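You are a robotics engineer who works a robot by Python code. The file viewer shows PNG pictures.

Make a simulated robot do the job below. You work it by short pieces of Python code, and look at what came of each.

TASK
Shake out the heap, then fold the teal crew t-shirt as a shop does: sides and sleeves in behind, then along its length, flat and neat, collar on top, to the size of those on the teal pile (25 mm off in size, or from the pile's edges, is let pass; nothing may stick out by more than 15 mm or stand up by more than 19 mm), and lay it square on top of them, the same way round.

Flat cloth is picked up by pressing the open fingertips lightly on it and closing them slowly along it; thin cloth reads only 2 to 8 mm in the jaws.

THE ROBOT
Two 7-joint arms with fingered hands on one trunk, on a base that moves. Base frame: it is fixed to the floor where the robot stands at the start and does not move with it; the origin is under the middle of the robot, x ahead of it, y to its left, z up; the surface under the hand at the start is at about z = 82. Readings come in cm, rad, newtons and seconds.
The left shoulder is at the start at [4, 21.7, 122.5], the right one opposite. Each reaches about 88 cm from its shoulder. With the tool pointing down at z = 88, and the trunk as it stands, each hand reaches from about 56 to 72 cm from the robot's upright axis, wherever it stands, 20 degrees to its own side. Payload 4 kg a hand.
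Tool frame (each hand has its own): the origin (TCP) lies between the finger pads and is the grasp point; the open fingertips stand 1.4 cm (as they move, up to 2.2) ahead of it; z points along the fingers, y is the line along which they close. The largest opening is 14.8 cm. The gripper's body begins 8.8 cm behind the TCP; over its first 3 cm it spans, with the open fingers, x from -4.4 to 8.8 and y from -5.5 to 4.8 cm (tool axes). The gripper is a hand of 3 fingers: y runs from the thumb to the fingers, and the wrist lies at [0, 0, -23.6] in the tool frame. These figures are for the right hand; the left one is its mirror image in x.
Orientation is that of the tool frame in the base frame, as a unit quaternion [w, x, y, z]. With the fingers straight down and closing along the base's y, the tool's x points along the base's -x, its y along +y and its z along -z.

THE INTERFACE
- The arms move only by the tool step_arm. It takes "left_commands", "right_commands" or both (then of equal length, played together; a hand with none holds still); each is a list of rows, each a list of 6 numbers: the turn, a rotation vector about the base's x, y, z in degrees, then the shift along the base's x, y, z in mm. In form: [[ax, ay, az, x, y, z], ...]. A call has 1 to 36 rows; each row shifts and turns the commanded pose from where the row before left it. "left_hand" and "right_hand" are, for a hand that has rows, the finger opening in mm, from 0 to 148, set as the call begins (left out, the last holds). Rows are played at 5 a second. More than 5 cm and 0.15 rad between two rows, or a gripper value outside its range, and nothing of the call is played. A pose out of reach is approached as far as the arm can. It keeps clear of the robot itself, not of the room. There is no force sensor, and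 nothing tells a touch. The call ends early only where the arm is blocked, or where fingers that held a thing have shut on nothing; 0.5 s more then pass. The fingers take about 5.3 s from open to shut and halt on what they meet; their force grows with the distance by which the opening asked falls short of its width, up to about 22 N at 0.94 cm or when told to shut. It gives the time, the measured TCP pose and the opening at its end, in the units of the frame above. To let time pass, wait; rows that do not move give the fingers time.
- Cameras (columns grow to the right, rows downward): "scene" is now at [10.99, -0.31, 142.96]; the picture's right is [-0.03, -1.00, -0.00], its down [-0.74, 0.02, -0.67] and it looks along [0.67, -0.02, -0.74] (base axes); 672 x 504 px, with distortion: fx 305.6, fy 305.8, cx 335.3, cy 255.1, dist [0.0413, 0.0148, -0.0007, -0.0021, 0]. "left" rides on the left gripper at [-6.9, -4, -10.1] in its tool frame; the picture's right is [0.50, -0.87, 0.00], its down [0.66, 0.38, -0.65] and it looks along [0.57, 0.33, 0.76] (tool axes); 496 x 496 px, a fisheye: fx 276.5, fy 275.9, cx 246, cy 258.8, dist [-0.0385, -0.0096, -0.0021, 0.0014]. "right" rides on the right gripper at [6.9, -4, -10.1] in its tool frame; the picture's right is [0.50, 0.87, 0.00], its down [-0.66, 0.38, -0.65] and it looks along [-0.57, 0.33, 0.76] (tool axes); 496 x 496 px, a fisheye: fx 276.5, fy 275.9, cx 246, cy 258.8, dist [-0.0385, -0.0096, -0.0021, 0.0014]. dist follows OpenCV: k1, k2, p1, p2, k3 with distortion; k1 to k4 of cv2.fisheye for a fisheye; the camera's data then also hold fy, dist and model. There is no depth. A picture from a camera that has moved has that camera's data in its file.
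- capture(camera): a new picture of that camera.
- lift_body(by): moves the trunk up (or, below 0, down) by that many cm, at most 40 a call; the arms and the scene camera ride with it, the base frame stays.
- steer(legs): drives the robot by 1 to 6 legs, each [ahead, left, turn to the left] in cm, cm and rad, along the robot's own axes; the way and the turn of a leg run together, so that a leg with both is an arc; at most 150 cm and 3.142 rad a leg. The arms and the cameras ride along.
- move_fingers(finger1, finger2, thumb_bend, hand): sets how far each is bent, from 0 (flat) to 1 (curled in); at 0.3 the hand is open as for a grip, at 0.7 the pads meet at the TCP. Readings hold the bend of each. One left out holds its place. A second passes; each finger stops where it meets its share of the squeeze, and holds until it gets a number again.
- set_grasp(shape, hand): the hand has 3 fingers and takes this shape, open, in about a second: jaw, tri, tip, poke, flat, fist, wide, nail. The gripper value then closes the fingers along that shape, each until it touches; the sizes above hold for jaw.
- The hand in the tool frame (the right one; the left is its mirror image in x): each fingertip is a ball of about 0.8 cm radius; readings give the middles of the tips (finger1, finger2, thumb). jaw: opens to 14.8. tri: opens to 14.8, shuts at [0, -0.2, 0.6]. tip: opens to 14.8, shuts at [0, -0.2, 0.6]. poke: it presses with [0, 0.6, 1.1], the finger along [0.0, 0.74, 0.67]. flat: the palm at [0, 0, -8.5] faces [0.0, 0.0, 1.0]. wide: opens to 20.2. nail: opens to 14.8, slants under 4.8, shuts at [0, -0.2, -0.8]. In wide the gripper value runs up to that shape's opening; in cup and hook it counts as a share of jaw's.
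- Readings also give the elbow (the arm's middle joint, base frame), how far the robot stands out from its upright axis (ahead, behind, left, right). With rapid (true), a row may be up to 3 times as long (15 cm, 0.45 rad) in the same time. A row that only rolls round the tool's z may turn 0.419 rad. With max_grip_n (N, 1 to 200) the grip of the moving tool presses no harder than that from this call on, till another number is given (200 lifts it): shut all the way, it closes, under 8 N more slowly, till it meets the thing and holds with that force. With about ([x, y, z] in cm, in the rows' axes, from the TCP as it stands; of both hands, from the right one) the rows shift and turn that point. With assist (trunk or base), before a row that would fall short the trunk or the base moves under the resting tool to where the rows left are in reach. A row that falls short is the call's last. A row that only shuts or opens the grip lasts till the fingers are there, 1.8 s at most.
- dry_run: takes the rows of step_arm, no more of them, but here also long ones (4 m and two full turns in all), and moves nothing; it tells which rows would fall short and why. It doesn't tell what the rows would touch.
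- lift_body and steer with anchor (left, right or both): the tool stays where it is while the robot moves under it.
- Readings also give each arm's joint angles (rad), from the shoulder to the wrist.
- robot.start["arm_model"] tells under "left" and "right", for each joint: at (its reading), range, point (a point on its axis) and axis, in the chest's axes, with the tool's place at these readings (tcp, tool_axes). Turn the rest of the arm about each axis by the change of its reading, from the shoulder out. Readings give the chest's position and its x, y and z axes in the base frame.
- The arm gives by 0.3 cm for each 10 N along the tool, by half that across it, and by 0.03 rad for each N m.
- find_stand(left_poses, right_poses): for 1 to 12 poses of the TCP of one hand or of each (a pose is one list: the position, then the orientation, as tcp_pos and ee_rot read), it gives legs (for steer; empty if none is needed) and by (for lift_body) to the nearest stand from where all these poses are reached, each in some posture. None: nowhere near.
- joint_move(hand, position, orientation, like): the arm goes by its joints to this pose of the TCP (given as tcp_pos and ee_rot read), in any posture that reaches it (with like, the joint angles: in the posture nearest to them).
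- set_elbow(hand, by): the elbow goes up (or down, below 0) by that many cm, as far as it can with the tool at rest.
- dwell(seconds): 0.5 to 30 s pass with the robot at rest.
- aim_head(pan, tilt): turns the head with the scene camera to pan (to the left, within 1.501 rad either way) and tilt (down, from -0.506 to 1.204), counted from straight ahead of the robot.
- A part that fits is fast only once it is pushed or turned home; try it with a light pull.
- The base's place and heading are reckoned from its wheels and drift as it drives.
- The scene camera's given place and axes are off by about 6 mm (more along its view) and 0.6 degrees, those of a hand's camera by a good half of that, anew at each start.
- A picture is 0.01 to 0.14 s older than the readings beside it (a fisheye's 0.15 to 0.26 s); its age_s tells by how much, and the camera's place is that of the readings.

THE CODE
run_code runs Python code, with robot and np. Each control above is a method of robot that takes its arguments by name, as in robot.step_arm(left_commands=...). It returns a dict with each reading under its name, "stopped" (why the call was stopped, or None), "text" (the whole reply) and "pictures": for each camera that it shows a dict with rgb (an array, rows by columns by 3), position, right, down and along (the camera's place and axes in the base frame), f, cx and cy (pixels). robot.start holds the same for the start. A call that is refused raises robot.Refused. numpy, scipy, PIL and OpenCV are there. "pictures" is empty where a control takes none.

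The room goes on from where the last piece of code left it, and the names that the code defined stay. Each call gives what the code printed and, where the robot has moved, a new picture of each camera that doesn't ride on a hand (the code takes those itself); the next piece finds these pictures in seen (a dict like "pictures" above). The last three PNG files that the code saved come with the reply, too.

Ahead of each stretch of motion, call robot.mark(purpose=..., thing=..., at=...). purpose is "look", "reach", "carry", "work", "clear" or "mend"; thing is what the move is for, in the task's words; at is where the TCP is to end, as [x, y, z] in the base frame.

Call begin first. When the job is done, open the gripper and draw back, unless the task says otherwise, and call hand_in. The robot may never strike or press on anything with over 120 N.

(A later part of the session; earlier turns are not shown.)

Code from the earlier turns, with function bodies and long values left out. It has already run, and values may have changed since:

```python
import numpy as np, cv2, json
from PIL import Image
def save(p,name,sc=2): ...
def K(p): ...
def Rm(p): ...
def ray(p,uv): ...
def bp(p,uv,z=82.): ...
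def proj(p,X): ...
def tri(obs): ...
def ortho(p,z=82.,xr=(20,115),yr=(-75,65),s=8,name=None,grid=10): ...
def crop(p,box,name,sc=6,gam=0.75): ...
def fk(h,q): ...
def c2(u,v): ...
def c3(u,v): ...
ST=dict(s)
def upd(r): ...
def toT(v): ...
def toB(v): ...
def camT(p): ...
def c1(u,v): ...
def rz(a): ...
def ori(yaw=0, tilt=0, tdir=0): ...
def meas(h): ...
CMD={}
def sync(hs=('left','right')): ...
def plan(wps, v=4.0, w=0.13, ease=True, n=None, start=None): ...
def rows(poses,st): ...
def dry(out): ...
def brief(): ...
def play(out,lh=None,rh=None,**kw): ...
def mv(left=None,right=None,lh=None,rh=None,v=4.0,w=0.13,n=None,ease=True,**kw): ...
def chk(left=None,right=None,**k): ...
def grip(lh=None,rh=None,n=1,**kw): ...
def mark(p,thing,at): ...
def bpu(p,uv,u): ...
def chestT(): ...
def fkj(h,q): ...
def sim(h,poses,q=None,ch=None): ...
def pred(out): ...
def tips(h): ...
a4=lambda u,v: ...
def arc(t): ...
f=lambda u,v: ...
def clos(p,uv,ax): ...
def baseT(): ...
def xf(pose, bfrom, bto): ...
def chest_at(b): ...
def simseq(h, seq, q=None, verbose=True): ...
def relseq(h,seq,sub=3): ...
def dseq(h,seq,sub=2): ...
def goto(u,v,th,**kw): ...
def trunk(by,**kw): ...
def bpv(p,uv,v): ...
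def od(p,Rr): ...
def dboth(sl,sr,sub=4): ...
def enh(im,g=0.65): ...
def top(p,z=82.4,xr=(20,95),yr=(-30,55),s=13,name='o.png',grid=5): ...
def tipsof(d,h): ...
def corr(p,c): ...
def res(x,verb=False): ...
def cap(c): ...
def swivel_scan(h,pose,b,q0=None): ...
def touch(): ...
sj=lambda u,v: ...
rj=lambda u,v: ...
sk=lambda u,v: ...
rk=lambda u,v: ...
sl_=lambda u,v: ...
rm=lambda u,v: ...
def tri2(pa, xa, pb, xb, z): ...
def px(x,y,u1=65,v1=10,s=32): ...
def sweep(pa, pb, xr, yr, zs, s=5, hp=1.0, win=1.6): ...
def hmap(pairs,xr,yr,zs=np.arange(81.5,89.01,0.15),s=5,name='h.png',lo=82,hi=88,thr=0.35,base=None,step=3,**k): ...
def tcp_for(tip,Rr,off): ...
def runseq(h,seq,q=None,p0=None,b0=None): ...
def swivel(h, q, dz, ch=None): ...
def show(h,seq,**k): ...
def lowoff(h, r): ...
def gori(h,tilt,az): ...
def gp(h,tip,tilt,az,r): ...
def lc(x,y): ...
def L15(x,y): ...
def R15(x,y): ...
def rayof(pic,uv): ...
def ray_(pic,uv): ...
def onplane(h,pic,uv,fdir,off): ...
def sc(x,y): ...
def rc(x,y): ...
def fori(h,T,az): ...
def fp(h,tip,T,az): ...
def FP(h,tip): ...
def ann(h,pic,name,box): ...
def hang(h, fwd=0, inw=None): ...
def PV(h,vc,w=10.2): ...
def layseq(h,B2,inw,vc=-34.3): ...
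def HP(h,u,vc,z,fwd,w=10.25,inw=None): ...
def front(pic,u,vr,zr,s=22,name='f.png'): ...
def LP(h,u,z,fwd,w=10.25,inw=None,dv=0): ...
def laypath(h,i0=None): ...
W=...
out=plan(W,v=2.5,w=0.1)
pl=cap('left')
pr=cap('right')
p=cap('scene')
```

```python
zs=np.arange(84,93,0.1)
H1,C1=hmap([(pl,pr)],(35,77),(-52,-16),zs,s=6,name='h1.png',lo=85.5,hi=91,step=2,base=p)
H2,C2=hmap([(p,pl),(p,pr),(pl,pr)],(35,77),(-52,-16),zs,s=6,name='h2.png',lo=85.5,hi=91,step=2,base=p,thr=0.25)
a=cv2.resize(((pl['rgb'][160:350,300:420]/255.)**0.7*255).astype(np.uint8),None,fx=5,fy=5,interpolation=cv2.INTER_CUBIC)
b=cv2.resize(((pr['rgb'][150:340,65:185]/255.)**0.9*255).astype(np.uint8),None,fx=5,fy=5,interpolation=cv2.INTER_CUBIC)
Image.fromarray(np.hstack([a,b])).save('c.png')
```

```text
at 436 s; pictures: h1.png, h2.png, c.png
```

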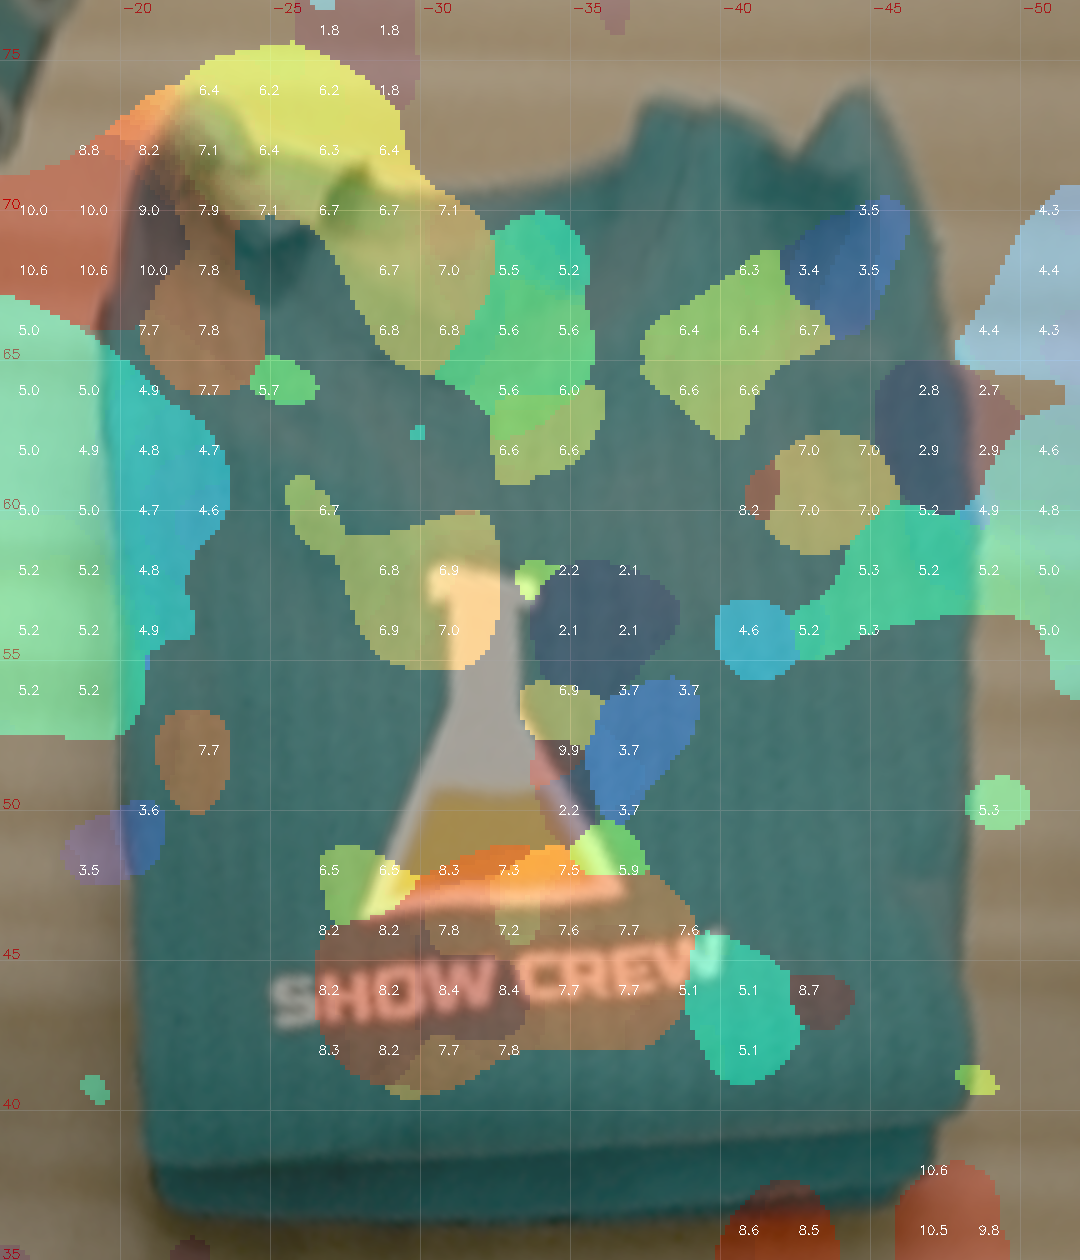

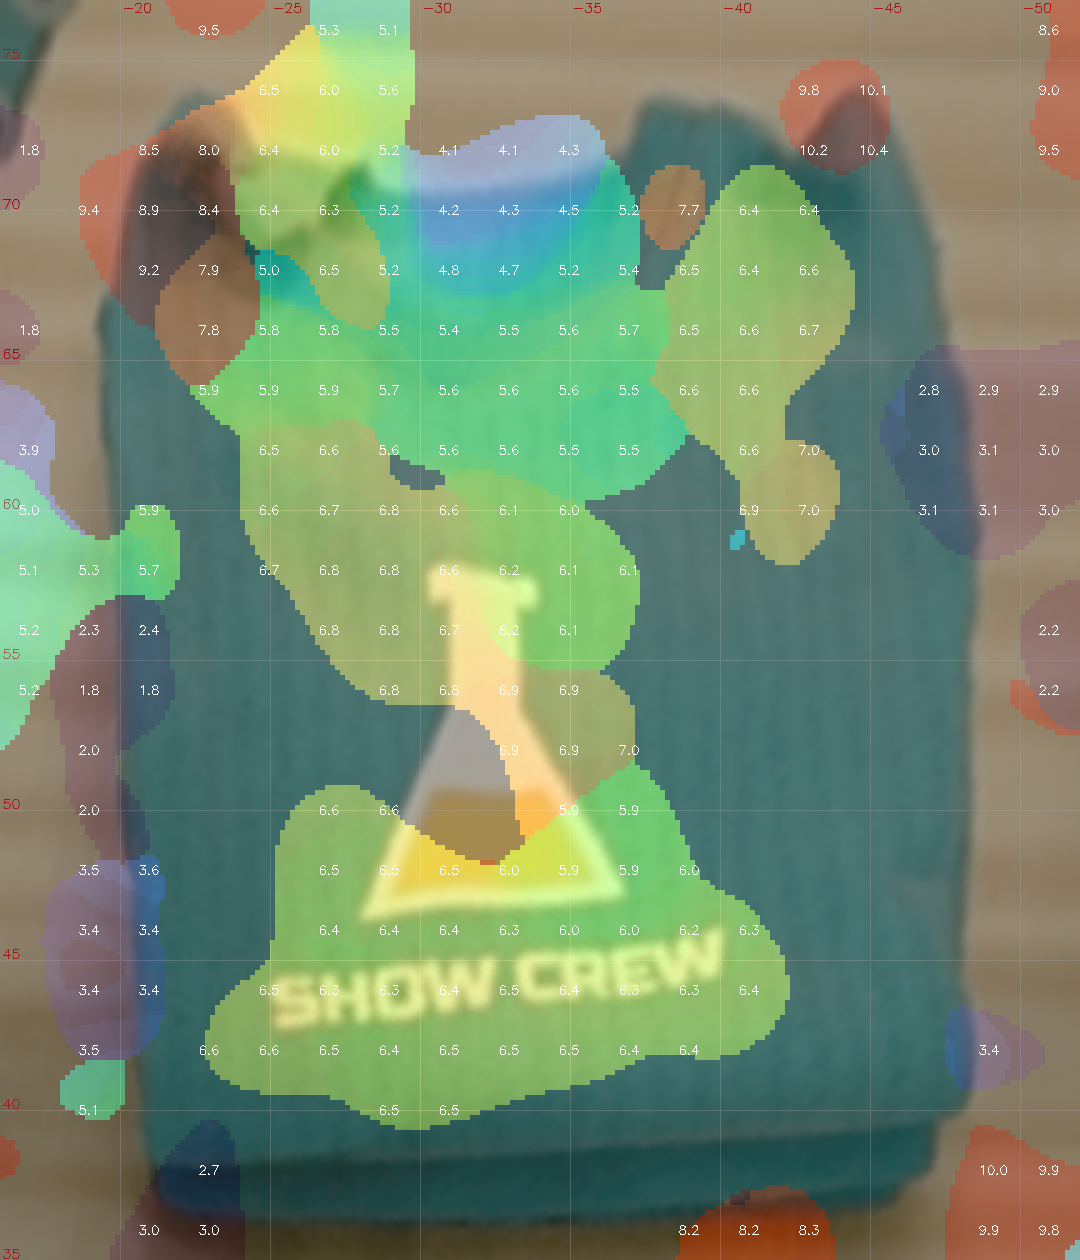

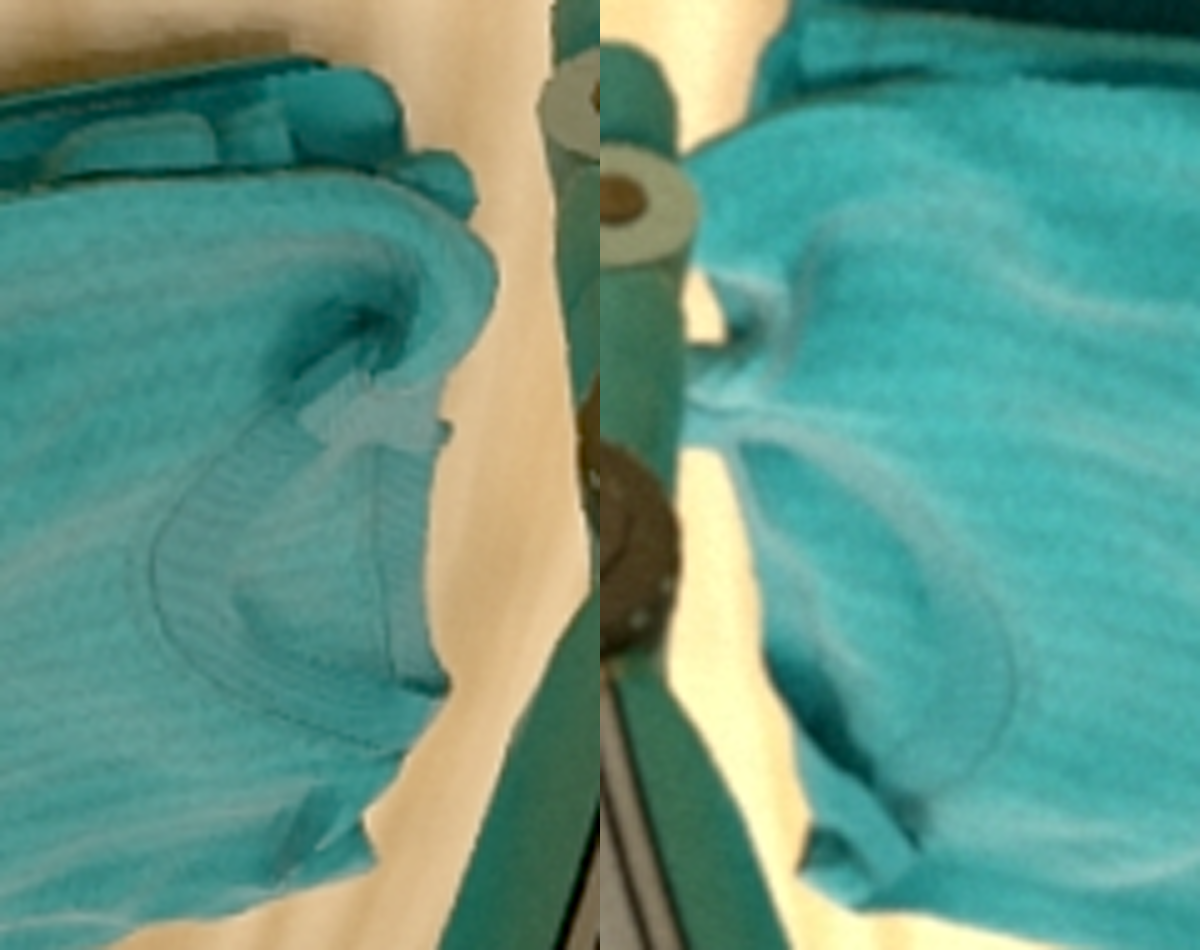

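```python
ps=[cap('scene') for _ in range(6)]; pa=dict(ps[0]); pa['rgb']=np.mean([x['rgb'] for x in ps],0).astype(np.uint8)
crop(pa,(220,155,350,235),'c.png',10,0.6)
def lc(x,y): return (300+x/5,160+y/5)
def rc(x,y): return (65+(x-600)/5,150+y/5)
for nm,a,b in [('L corner tip',lc(498,278),rc(800,872)),('L collar flap tip',lc(300,412),rc(915,855)),('L collar fold',lc(452,428),rc(765,655)),('R collar peak',lc(450,690),rc(680,448)),('neck front',lc(152,570),rc(1015,680))]:
    X,e=tri([(pl,a),(pr,b)]); print(nm,X.round(1),e,'scene px',((proj(pa,X[None])[0]-[220,155])*10).round(0))
```

```text
L corner tip [ 70.3 -22.4  89.8] [0.0, 0.0] scene px [167. 324.]
L collar flap tip [ 66.2 -25.1  89.8] [0.12, 0.12] scene px [328. 406.]
L collar fold [ 71.5 -28.7  86.9] [0.06, 0.06] scene px [442. 318.]
R collar peak [ 72.5 -37.   88.3] [0.03, 0.03] scene px [744. 167.]
neck front [ 63.6 -31.   87.8] [0.12, 0.12] scene px [627. 476.]
at 436 s; pictures: c.png
```

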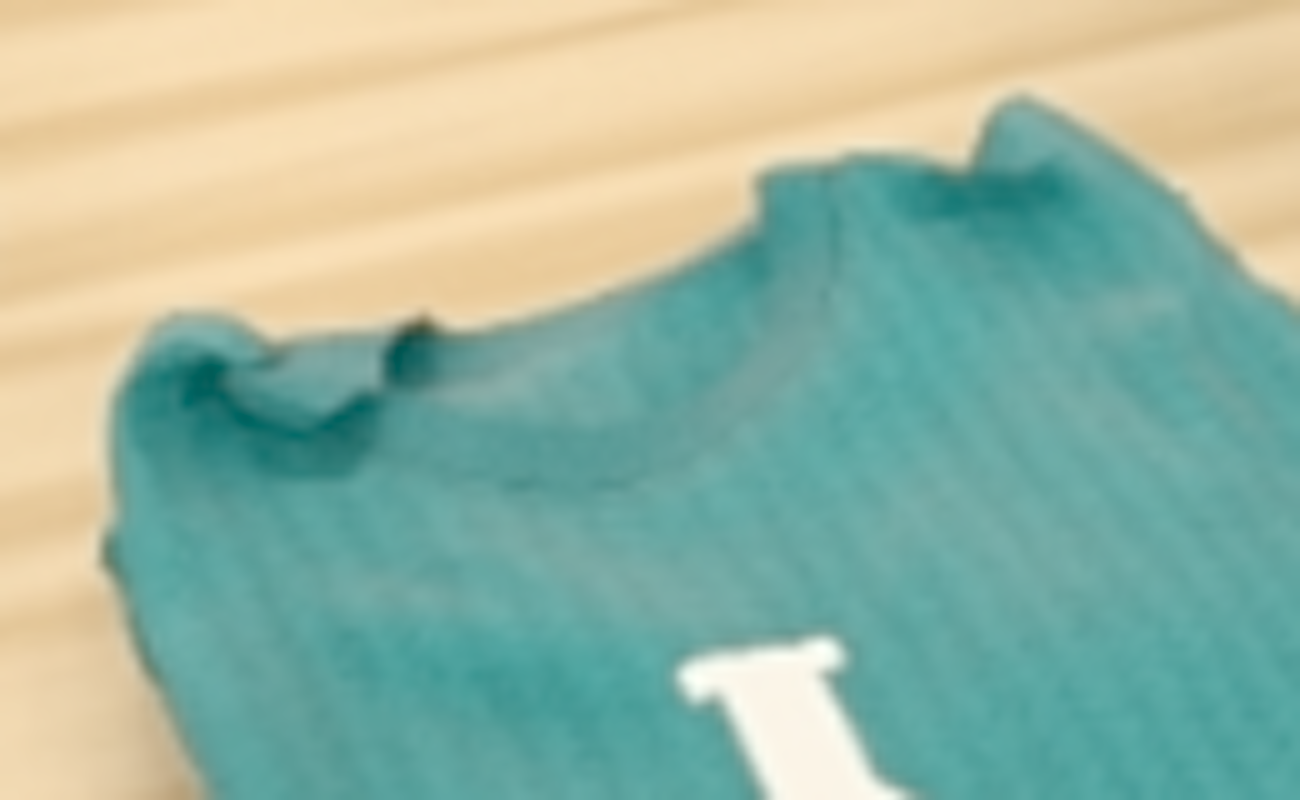

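```python
def sc(x,y): return (220+x/10,155+y/10)
for nm,a,b in [('R corner',sc(1018,97),lc(380,860)),('R corner b',sc(1000,105),lc(365,822)),('R valley',sc(975,175),lc(368,812)),('R peak',sc(760,180),lc(450,690)),('L flap',sc(315,428),lc(300,412))]:
    X,e=tri([(pa,a),(pl,b)]); print(nm,X.round(1),e,'in right cam',((proj(pr,X[None])[0]-[65,150])*5+[600,0]).round(0))
```

```text
R corner [ 71.5 -44.   89.1] [0.01, 0.01] in right cam [674. 210.]
R corner b [ 71.4 -43.4  88.5] [0.52, 0.52] in right cam [694. 220.]
R valley [ 70.9 -42.6  87.9] [0.27, 0.27] in right cam [725. 244.]
R peak [ 72.7 -37.4  87.8] [0.16, 0.16] in right cam [679. 420.]
L flap [ 65.8 -24.8  89.9] [0.24, 0.24] in right cam [930. 864.]
at 436 s; pictures: none, as the robot has not moved
```

```python
FORK=np.array([0,0.32,0.56])
RL=ori(92,25,2)
def TL(tip,Rr=None): Rr=RL if Rr is None else Rr; return (tcp_for(tip,Rr,FORK),Rr)
W=[TL((62,-24,94)),TL((64.2,-25.0,89.1)),TL((66.3,-25.0,89.0)),TL((68.8,-25,90.1)),TL((72,-24.7,90.0)),TL((75,-24.4,89.4))]
print(chk(left=W))
mark('work','collar of the teal t-shirt (turn its folded tip forward)',(74.7,-24.4,89.8))
mv(left=W[:2],v=2.5,w=0.1)
pl=cap('left'); pr=cap('right'); print(tips('left').round(1))
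Image.fromarray(np.hstack([pl['rgb'],pr['rgb']])).resize((1488,744)).save('lr.png')
```

```text
['left hand would fall short: row 10, 11 (row 10: joint 2 at its end (1 is at the shoulder); short by 0.5 cm and 0.0 rad; no clear posture reaches the last pose from here; it does with the base 10.0 cm ahead and 0.0 to the left; it does with the tool turned by [-0.035, -0.524, 0.0] rad about the base axes; with assist the robot looks for a place from which the rows are in reach)']
[[ 64.1 -24.4  89.1]
 [ 64.2 -25.7  89.1]
 [ 72.6 -24.8  93.3]]
at 439 s; pictures: scene, lr.png
```

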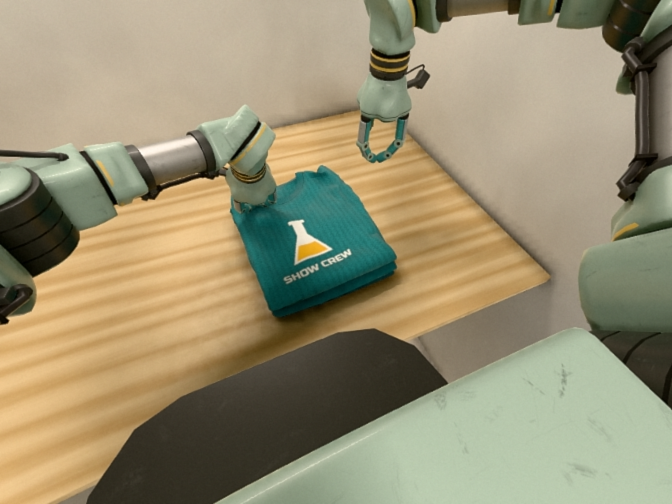

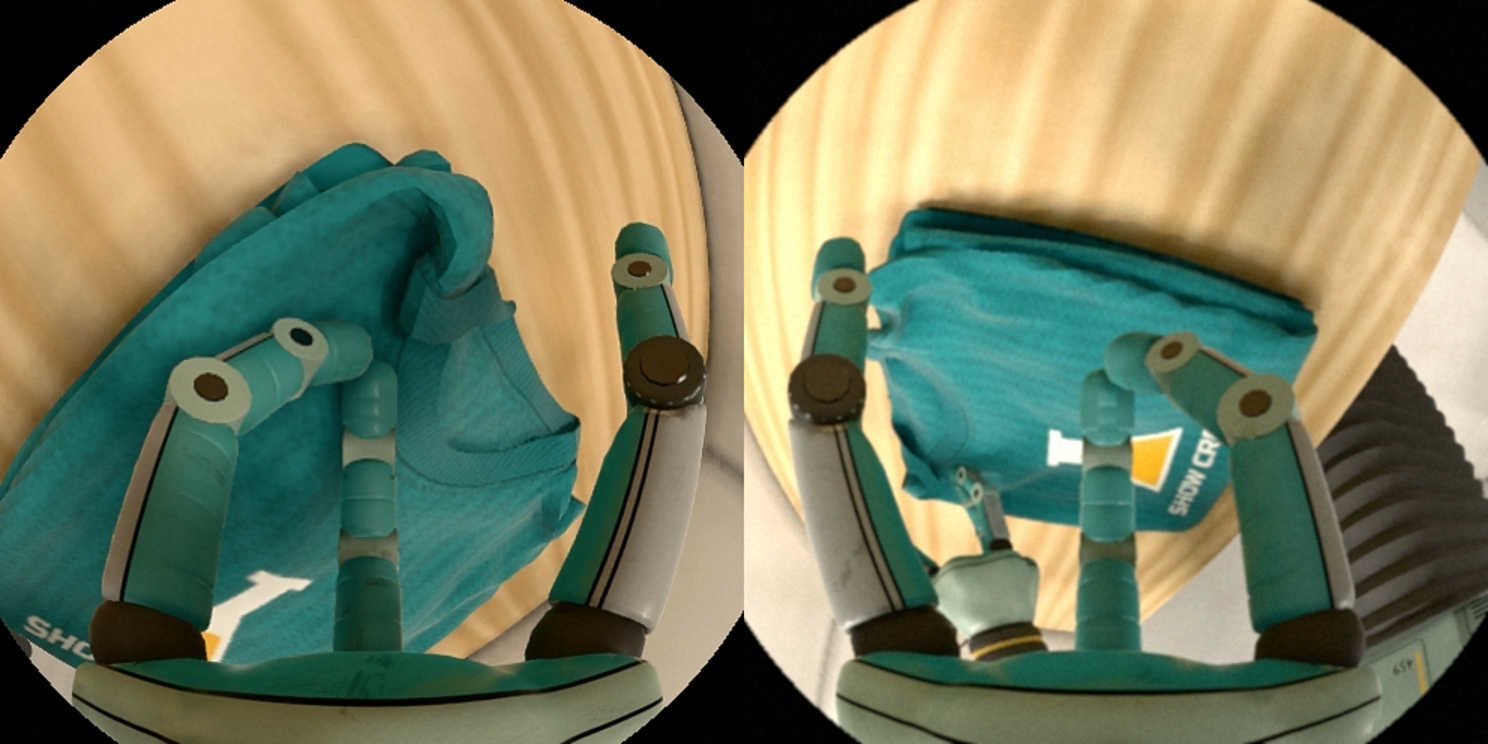

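```python
W=[TL((66.3,-25.0,89.0),ori(92,28,-2)),TL((68.8,-25,90.1),ori(92,32,-6)),TL((72,-24.7,90.1),ori(92,37,-10)),TL((75,-24.4,89.6),ori(92,41,-13))]
print(chk(left=W))
mv(left=W,v=1.0,w=0.06)
pl=cap('left'); pr=cap('right'); p=cap('scene'); print(tips('left').round(1))
Image.fromarray(np.hstack([pl['rgb'],pr['rgb']])).resize((1488,744)).save('lr.png')
```

```text
['every row is in reach']
[[ 75.  -23.7  89.5]
 [ 74.9 -25.1  89.7]
 [ 82.1 -23.5  95.8]]
at 442 s; pictures: scene, lr.png
```

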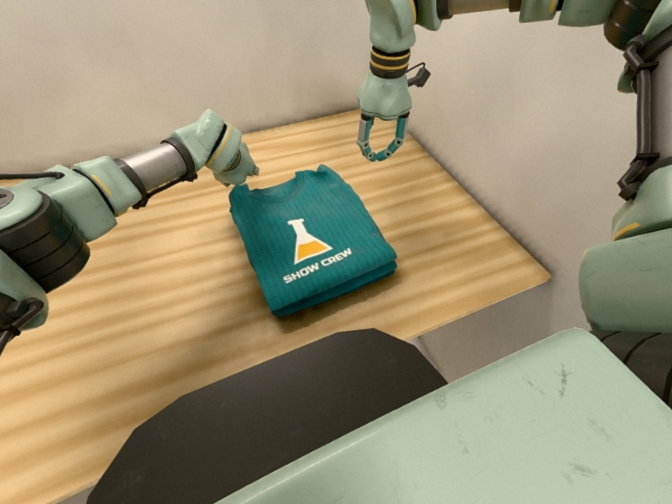

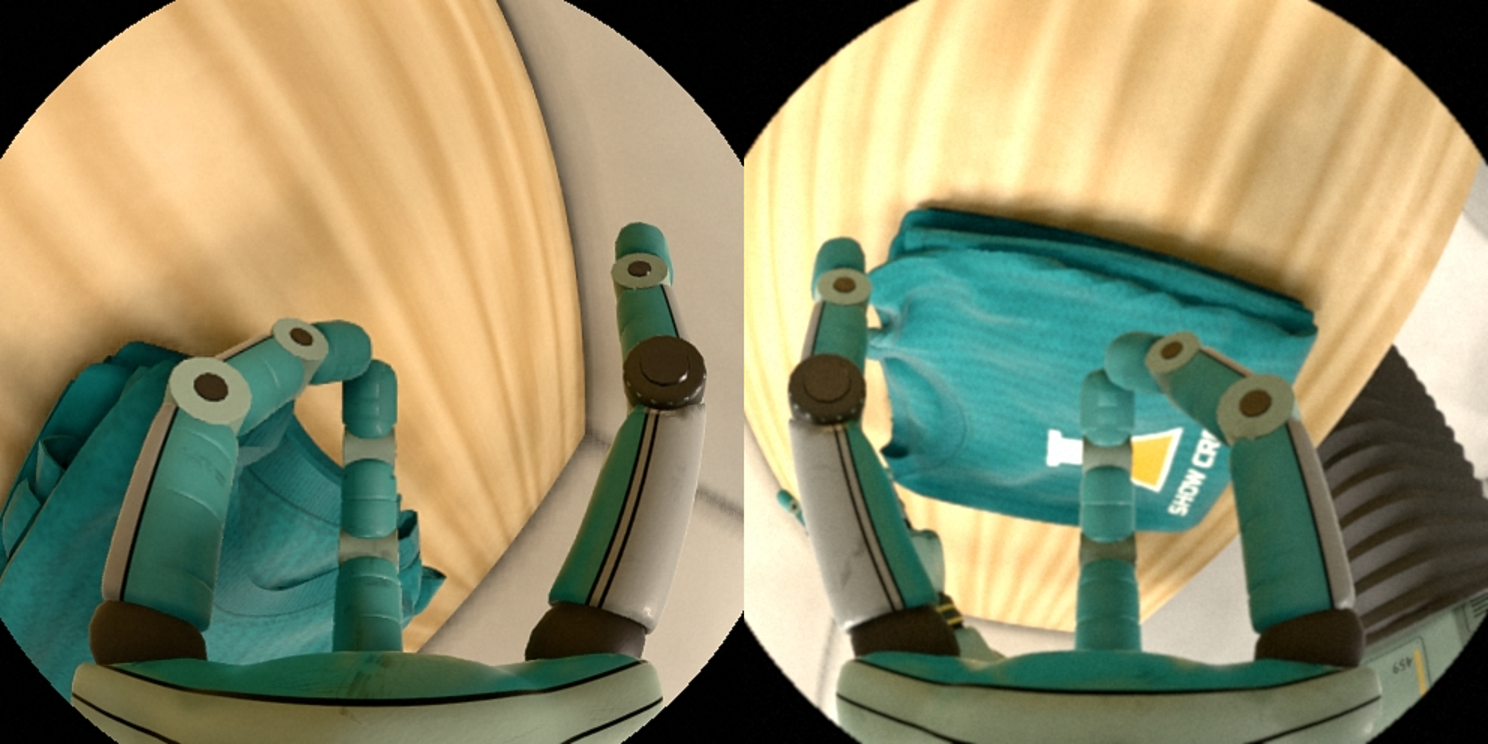

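```python
mark('reach','left shoulder corner of the teal t-shirt',(68,-22,96))
W=[TL((75,-24,93.5),ori(92,38,-13)),TL((67,-22,97),ori(100,15,-10))]
mv(left=W,v=2.5,w=0.1)
pl=cap('left'); pr=cap('right'); print(tips('left').round(1))
ps=[cap('scene') for _ in range(4)]; pa=dict(ps[0]); pa['rgb']=np.mean([x['rgb'] for x in ps],0).astype(np.uint8)
crop(pa,(220,155,350,235),'c.png',10,0.6)
Image.fromarray(np.hstack([pl['rgb'],pr['rgb']])).resize((1488,744)).save('lr.png')
```

```text
[[ 66.9 -21.3  96.9]
 [ 67.1 -22.7  97. ]
 [ 75.9 -20.2  99.6]]
at 444 s; pictures: scene, c.png, lr.png
```

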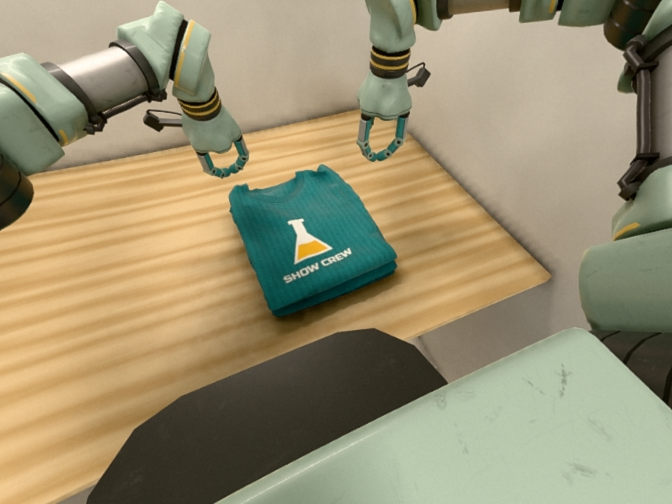

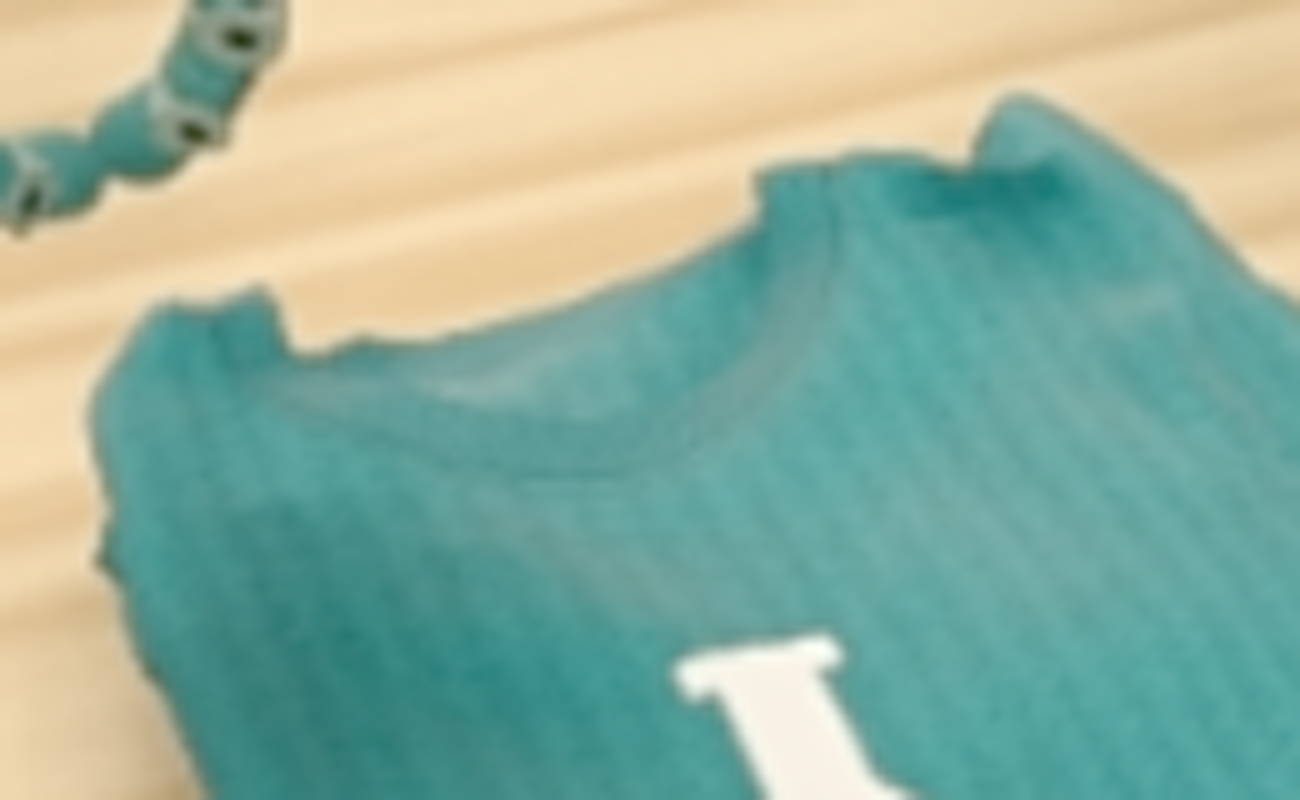

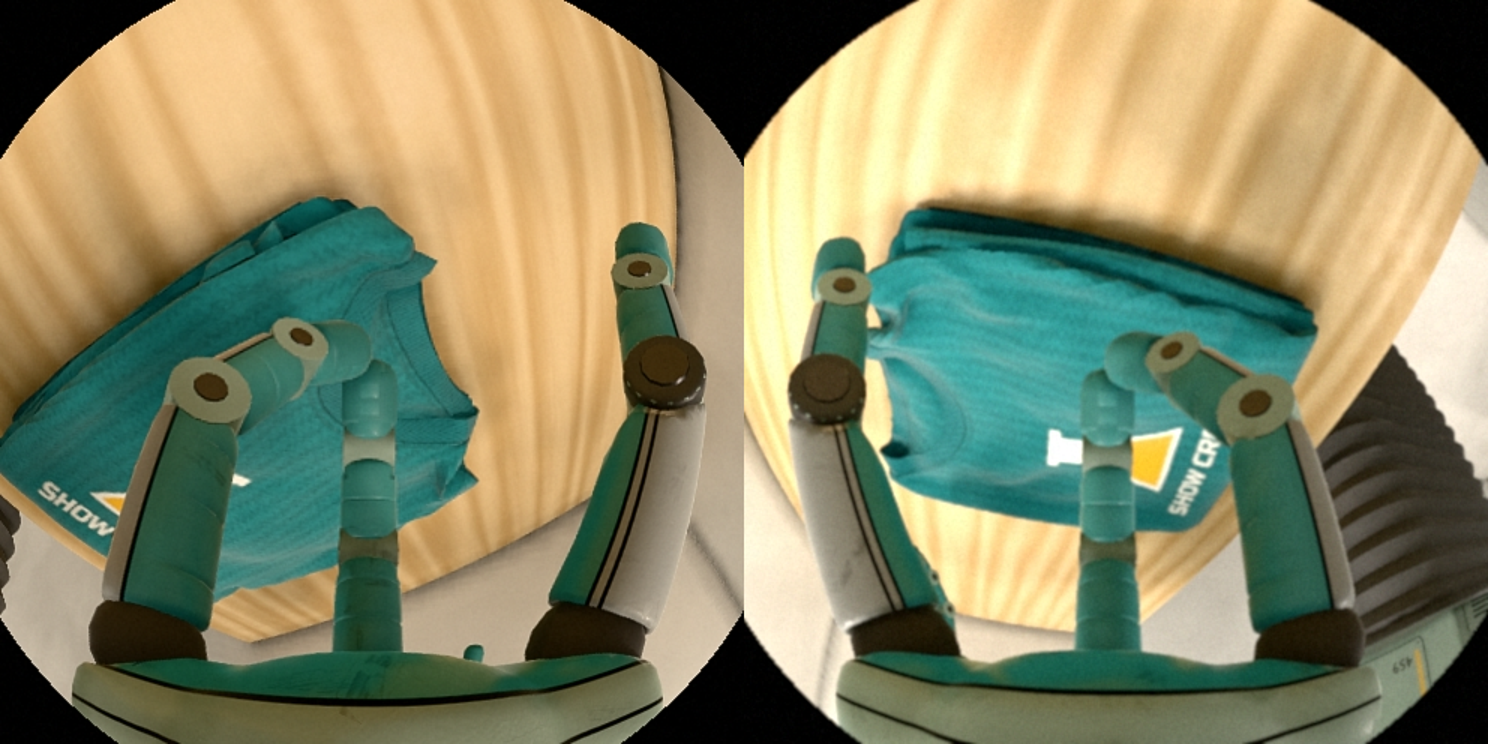

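```python
mark('reach','folded teal t-shirt (pat it flat)',(60,-27,95))
mv(left=[((63,-24,100),ori(100,4,-10))],right=[((58,-46,100),ori(80))],lh=100,rh=100,v=1.0,w=0.04)
print(ST['left_fingertips'],ST['right_fingertips'])
A1=cap('left'); B1=cap('right')
mv(left=[((58,-25,98),ori(100))],right=[((54,-43,98),ori(80))],v=1.2,w=0.04)
print(ST['left_fingertips'],ST['right_fingertips']); brief()
A2=cap('left'); B2=cap('right'); p=cap('scene')
Image.fromarray(np.vstack([np.hstack([A1['rgb'],B1['rgb']]),np.hstack([A2['rgb'],B2['rgb']])])).resize((1300,1300)).save('lr.png')
```

```text
[[-5.03, 2.92, 0.6], [5.0, 2.84, 0.55], [0.03, -5.9, 0.63]] [[5.01, 2.91, 0.6], [-4.97, 2.89, 0.6], [-0.06, -5.8, 0.61]]
[[-5.03, 2.92, 0.6], [5.0, 2.84, 0.55], [0.03, -5.9, 0.63]] [[5.01, 2.91, 0.6], [-4.97, 2.89, 0.6], [-0.06, -5.8, 0.61]]
left tcp [ 57.96 -24.99  98.02] err [-0.04  0.01  0.02] z-axis [ 0.  0. -1.] w 9.9 elbow [ 41.  -2. 122.] q [1.669, -0.044, -1.648, 1.035, -2.051, 1.878, 0.648]
right tcp [ 53.97 -42.93  98.05] err [-0.03  0.07  0.05] z-axis [-0.  0. -1.] w 9.97 elbow [ 34. -61. 129.] q [1.958, 0.675, -2.086, 1.655, -1.735, 1.534, 0.59]
base [  1.1 -18.8] -0.002 chest z 118.71 t 448.1 stopped None
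at 448 s; pictures: scene, lr.png
```

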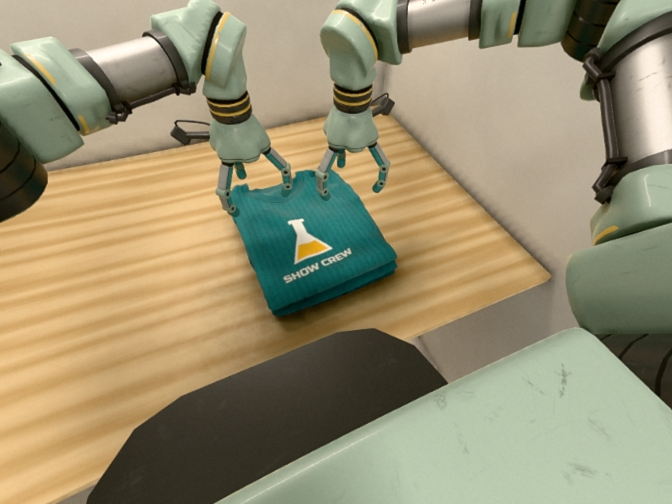

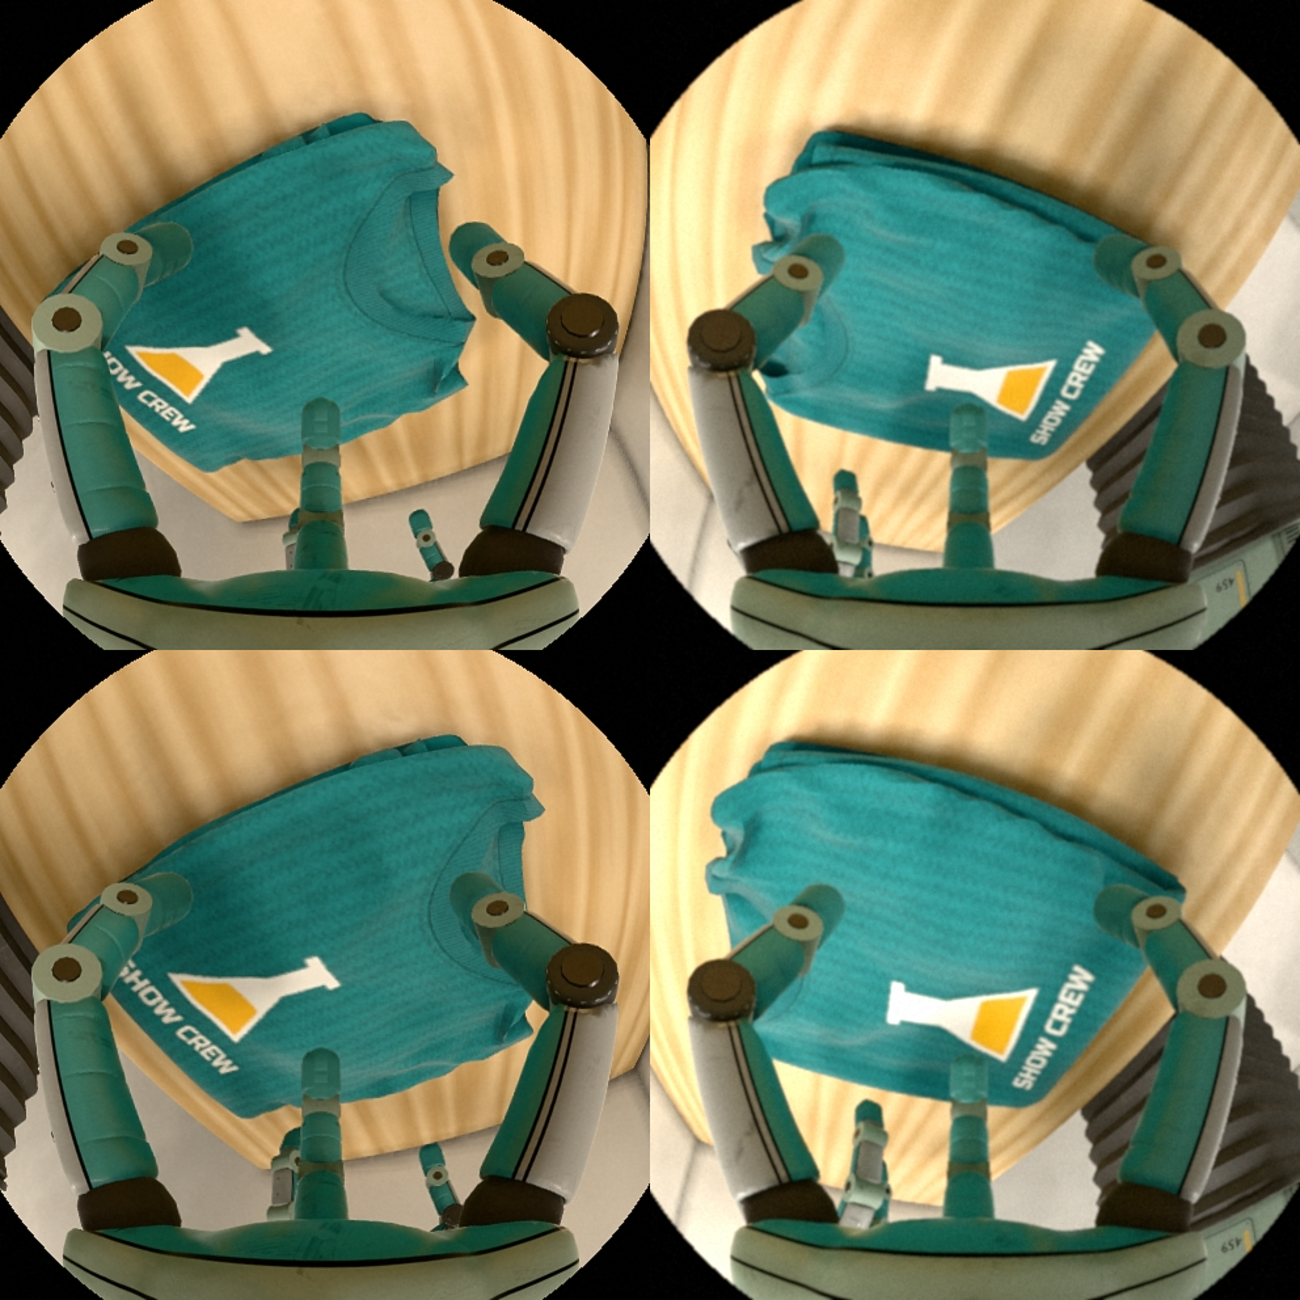

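```python
def fmask(h):
    m=np.ones((496,496),np.float32); k=1/1.31
    polys=[[(0,250),(60,255),(110,222),(185,212),(200,260),(152,298),(125,345),(132,420),(165,515),(190,580),(0,650)],
           [(442,235),(470,212),(515,240),(600,285),(650,300),(650,650),(455,580),(472,520),(515,420),(540,360),(470,320)],
           [(295,392),(348,392),(355,580),(290,580)],[(0,560),(650,560),(650,650),(0,650)]]
    for P in polys:
        P=np.array(P,float)*k
        if h=='right': P[:,0]=492-P[:,0]
        cv2.fillPoly(m,[P.astype(np.int32)],0)
    yy,xx=np.mgrid[:496,:496]; m[(xx-246)**2+(yy-258.8)**2>268**2]=0
    return cv2.erode(m,np.ones((5,5)))
MASK={h:fmask(h) for h in ['left','right']}
def mvs(views,pairs,xr,yr,zs,s=6,hp=0.7,win=1.1):
    us=np.arange(xr[1],xr[0],-1/s); vs=np.arange(yr[1],yr[0],-1/s); U,V=np.meshgrid(us,vs,indexing='ij')
    G=[np.log(p['rgb'][...,1].astype(np.float32)+8) for p,m in views]; out=[];WW=[]
    f=lambda x,sg:cv2.GaussianBlur(x,(0,0),sg)
    for z in zs:
        X=np.c_[U.ravel(),V.ravel(),np.full(U.size,z)]; I=[];M=[]
        for (p,m),g in zip(views,G):
            uv=proj(p,X).reshape(*U.shape,2).astype(np.float32)
            mm=cv2.remap(m if m is not None else np.ones(g.shape,np.float32),uv[...,0],uv[...,1],cv2.INTER_LINEAR); im=cv2.remap(g,uv[...,0],uv[...,1],cv2.INTER_CUBIC)
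            im=f(im,0.1*s); im=im-f(im*mm,hp*s)/(f(mm,hp*s)+1e-4); im=im/np.sqrt(f(im*im*mm,0.7*s)/(f(mm,0.7*s)+1e-4)+1e-5); I.append(im); M.append(mm)
        num=0;den=0
        for a,b in pairs:
            w=M[a]*M[b]; ww=f(w,win*s); c=f(I[a]*I[b]*w,win*s)/np.sqrt(f(I[a]**2*w,win*s)*f(I[b]**2*w,win*s)+1e-8)
            num=num+c*ww; den=den+ww
        out.append(num/(den+0.3))
    out=np.array(out); return zs[out.argmax(0)],out.max(0),us,vs
def hshow(res,base,name='h.png',ref=85.45,thr=0.25,step=2,lo=1,hi=4.5,zb=88):
    H,C,us,vs=res; s=1/(us[0]-us[1]); k=5
    col=cv2.applyColorMap((np.clip((H-ref-lo)/(hi-lo),0,1)*255).astype(np.uint8),cv2.COLORMAP_TURBO)[...,::-1].copy(); col[C<thr]=60
    col=cv2.resize(col,None,fx=k,fy=k,interpolation=cv2.INTER_NEAREST)
    bg=np.array(top(base,zb,(us[-1]-1/s,us[0]),(vs[-1]-1/s,vs[0]),s*k,None)); bg=cv2.resize(bg,(col.shape[1],col.shape[0])); im=cv2.addWeighted(col,.45,bg,.55,0)
    for i in range(int(s),len(us),int(round(step*s))):
        for j in range(int(s),len(vs),int(round(step*s))):
            if C[i,j]>=thr: cv2.putText(im,'%.1f'%(H[i,j]-ref),(j*k-12,i*k+4),0,.45,(255,255,255),1)
    Image.fromarray(im).save(name)
views=[(A1,MASK['left']),(A2,MASK['left']),(B1,MASK['right']),(B2,MASK['right'])]
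res0=mvs(views,[(0,1),(2,3),(0,2),(0,3),(1,2),(1,3)],(35,77),(-52,-16),np.arange(85.5,91.5,0.08))
hshow(res0,pa)
```

```text
at 448 s; pictures: h.png
```

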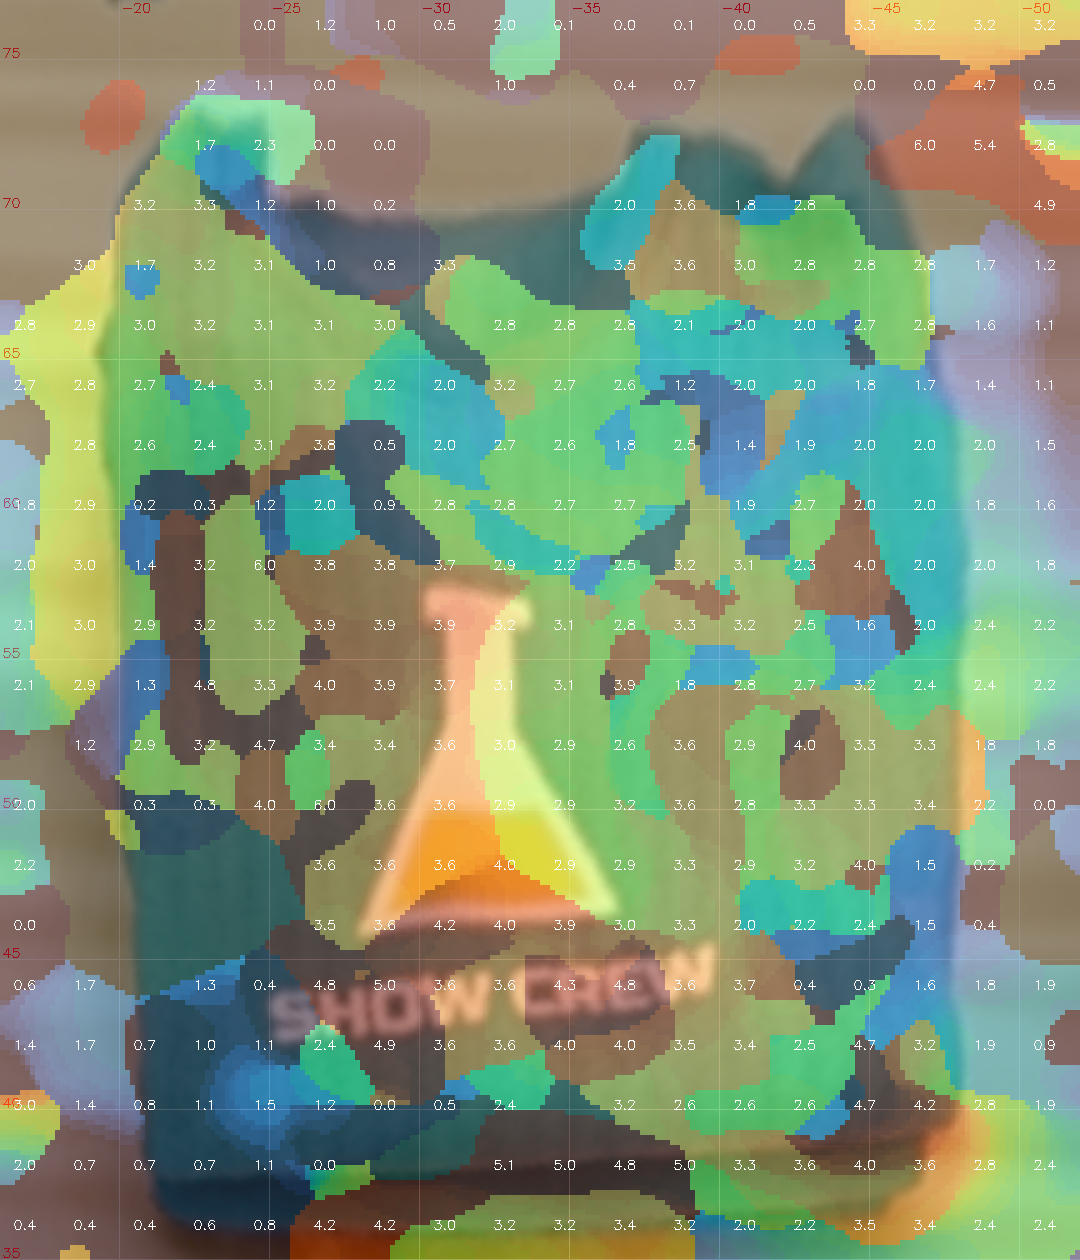

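```python
mark('work','folded teal t-shirt (pat it flat)',(51.5,-28,87.5))
def pat(l=None,r=None,zl=87.5,up=92.0,go=True):
    W={}
    for h,x in (('left',l),('right',r)):
        if x is not None:
            Rr=x[2] if len(x)>2 else CMD[h][1]; W[h]=[((x[0],x[1],up),Rr),((x[0],x[1],89.5),Rr),((x[0],x[1],zl),Rr)]
    mv(left=W.get('left'),right=W.get('right'),v=2.0,w=0.1)
    touch()
pat((51.5,-28),(53,-42))
pl=cap('left'); pr=cap('right'); p=cap('scene')
Image.fromarray(np.hstack([pl['rgb'],pr['rgb']])).resize((1488,744)).save('lr0.png')
mv(left=[((51.5,-28,92),None),((49,-27,97),None)],right=[((53,-42,92),None),((50,-43,97),None)],v=2.0)
A3=cap('left'); B3=cap('right'); p=cap('scene')
Image.fromarray(np.hstack([A3['rgb'],B3['rgb']])).resize((1488,744)).save('lr.png')
```

```text
left cmd z 87.50 err [-0.11  0.03  0.54] tips [[-5.09, 2.9, 0.54], [5.04, 2.76, 0.59], [-0.03, -5.89, 0.58]] 9.8
right cmd z 87.50 err [-0.06  0.15  0.58] tips [[5.01, 2.91, 0.6], [-4.97, 2.89, 0.6], [-0.06, -5.8, 0.61]] 9.94
at 454 s; pictures: scene, lr0.png, lr.png
```

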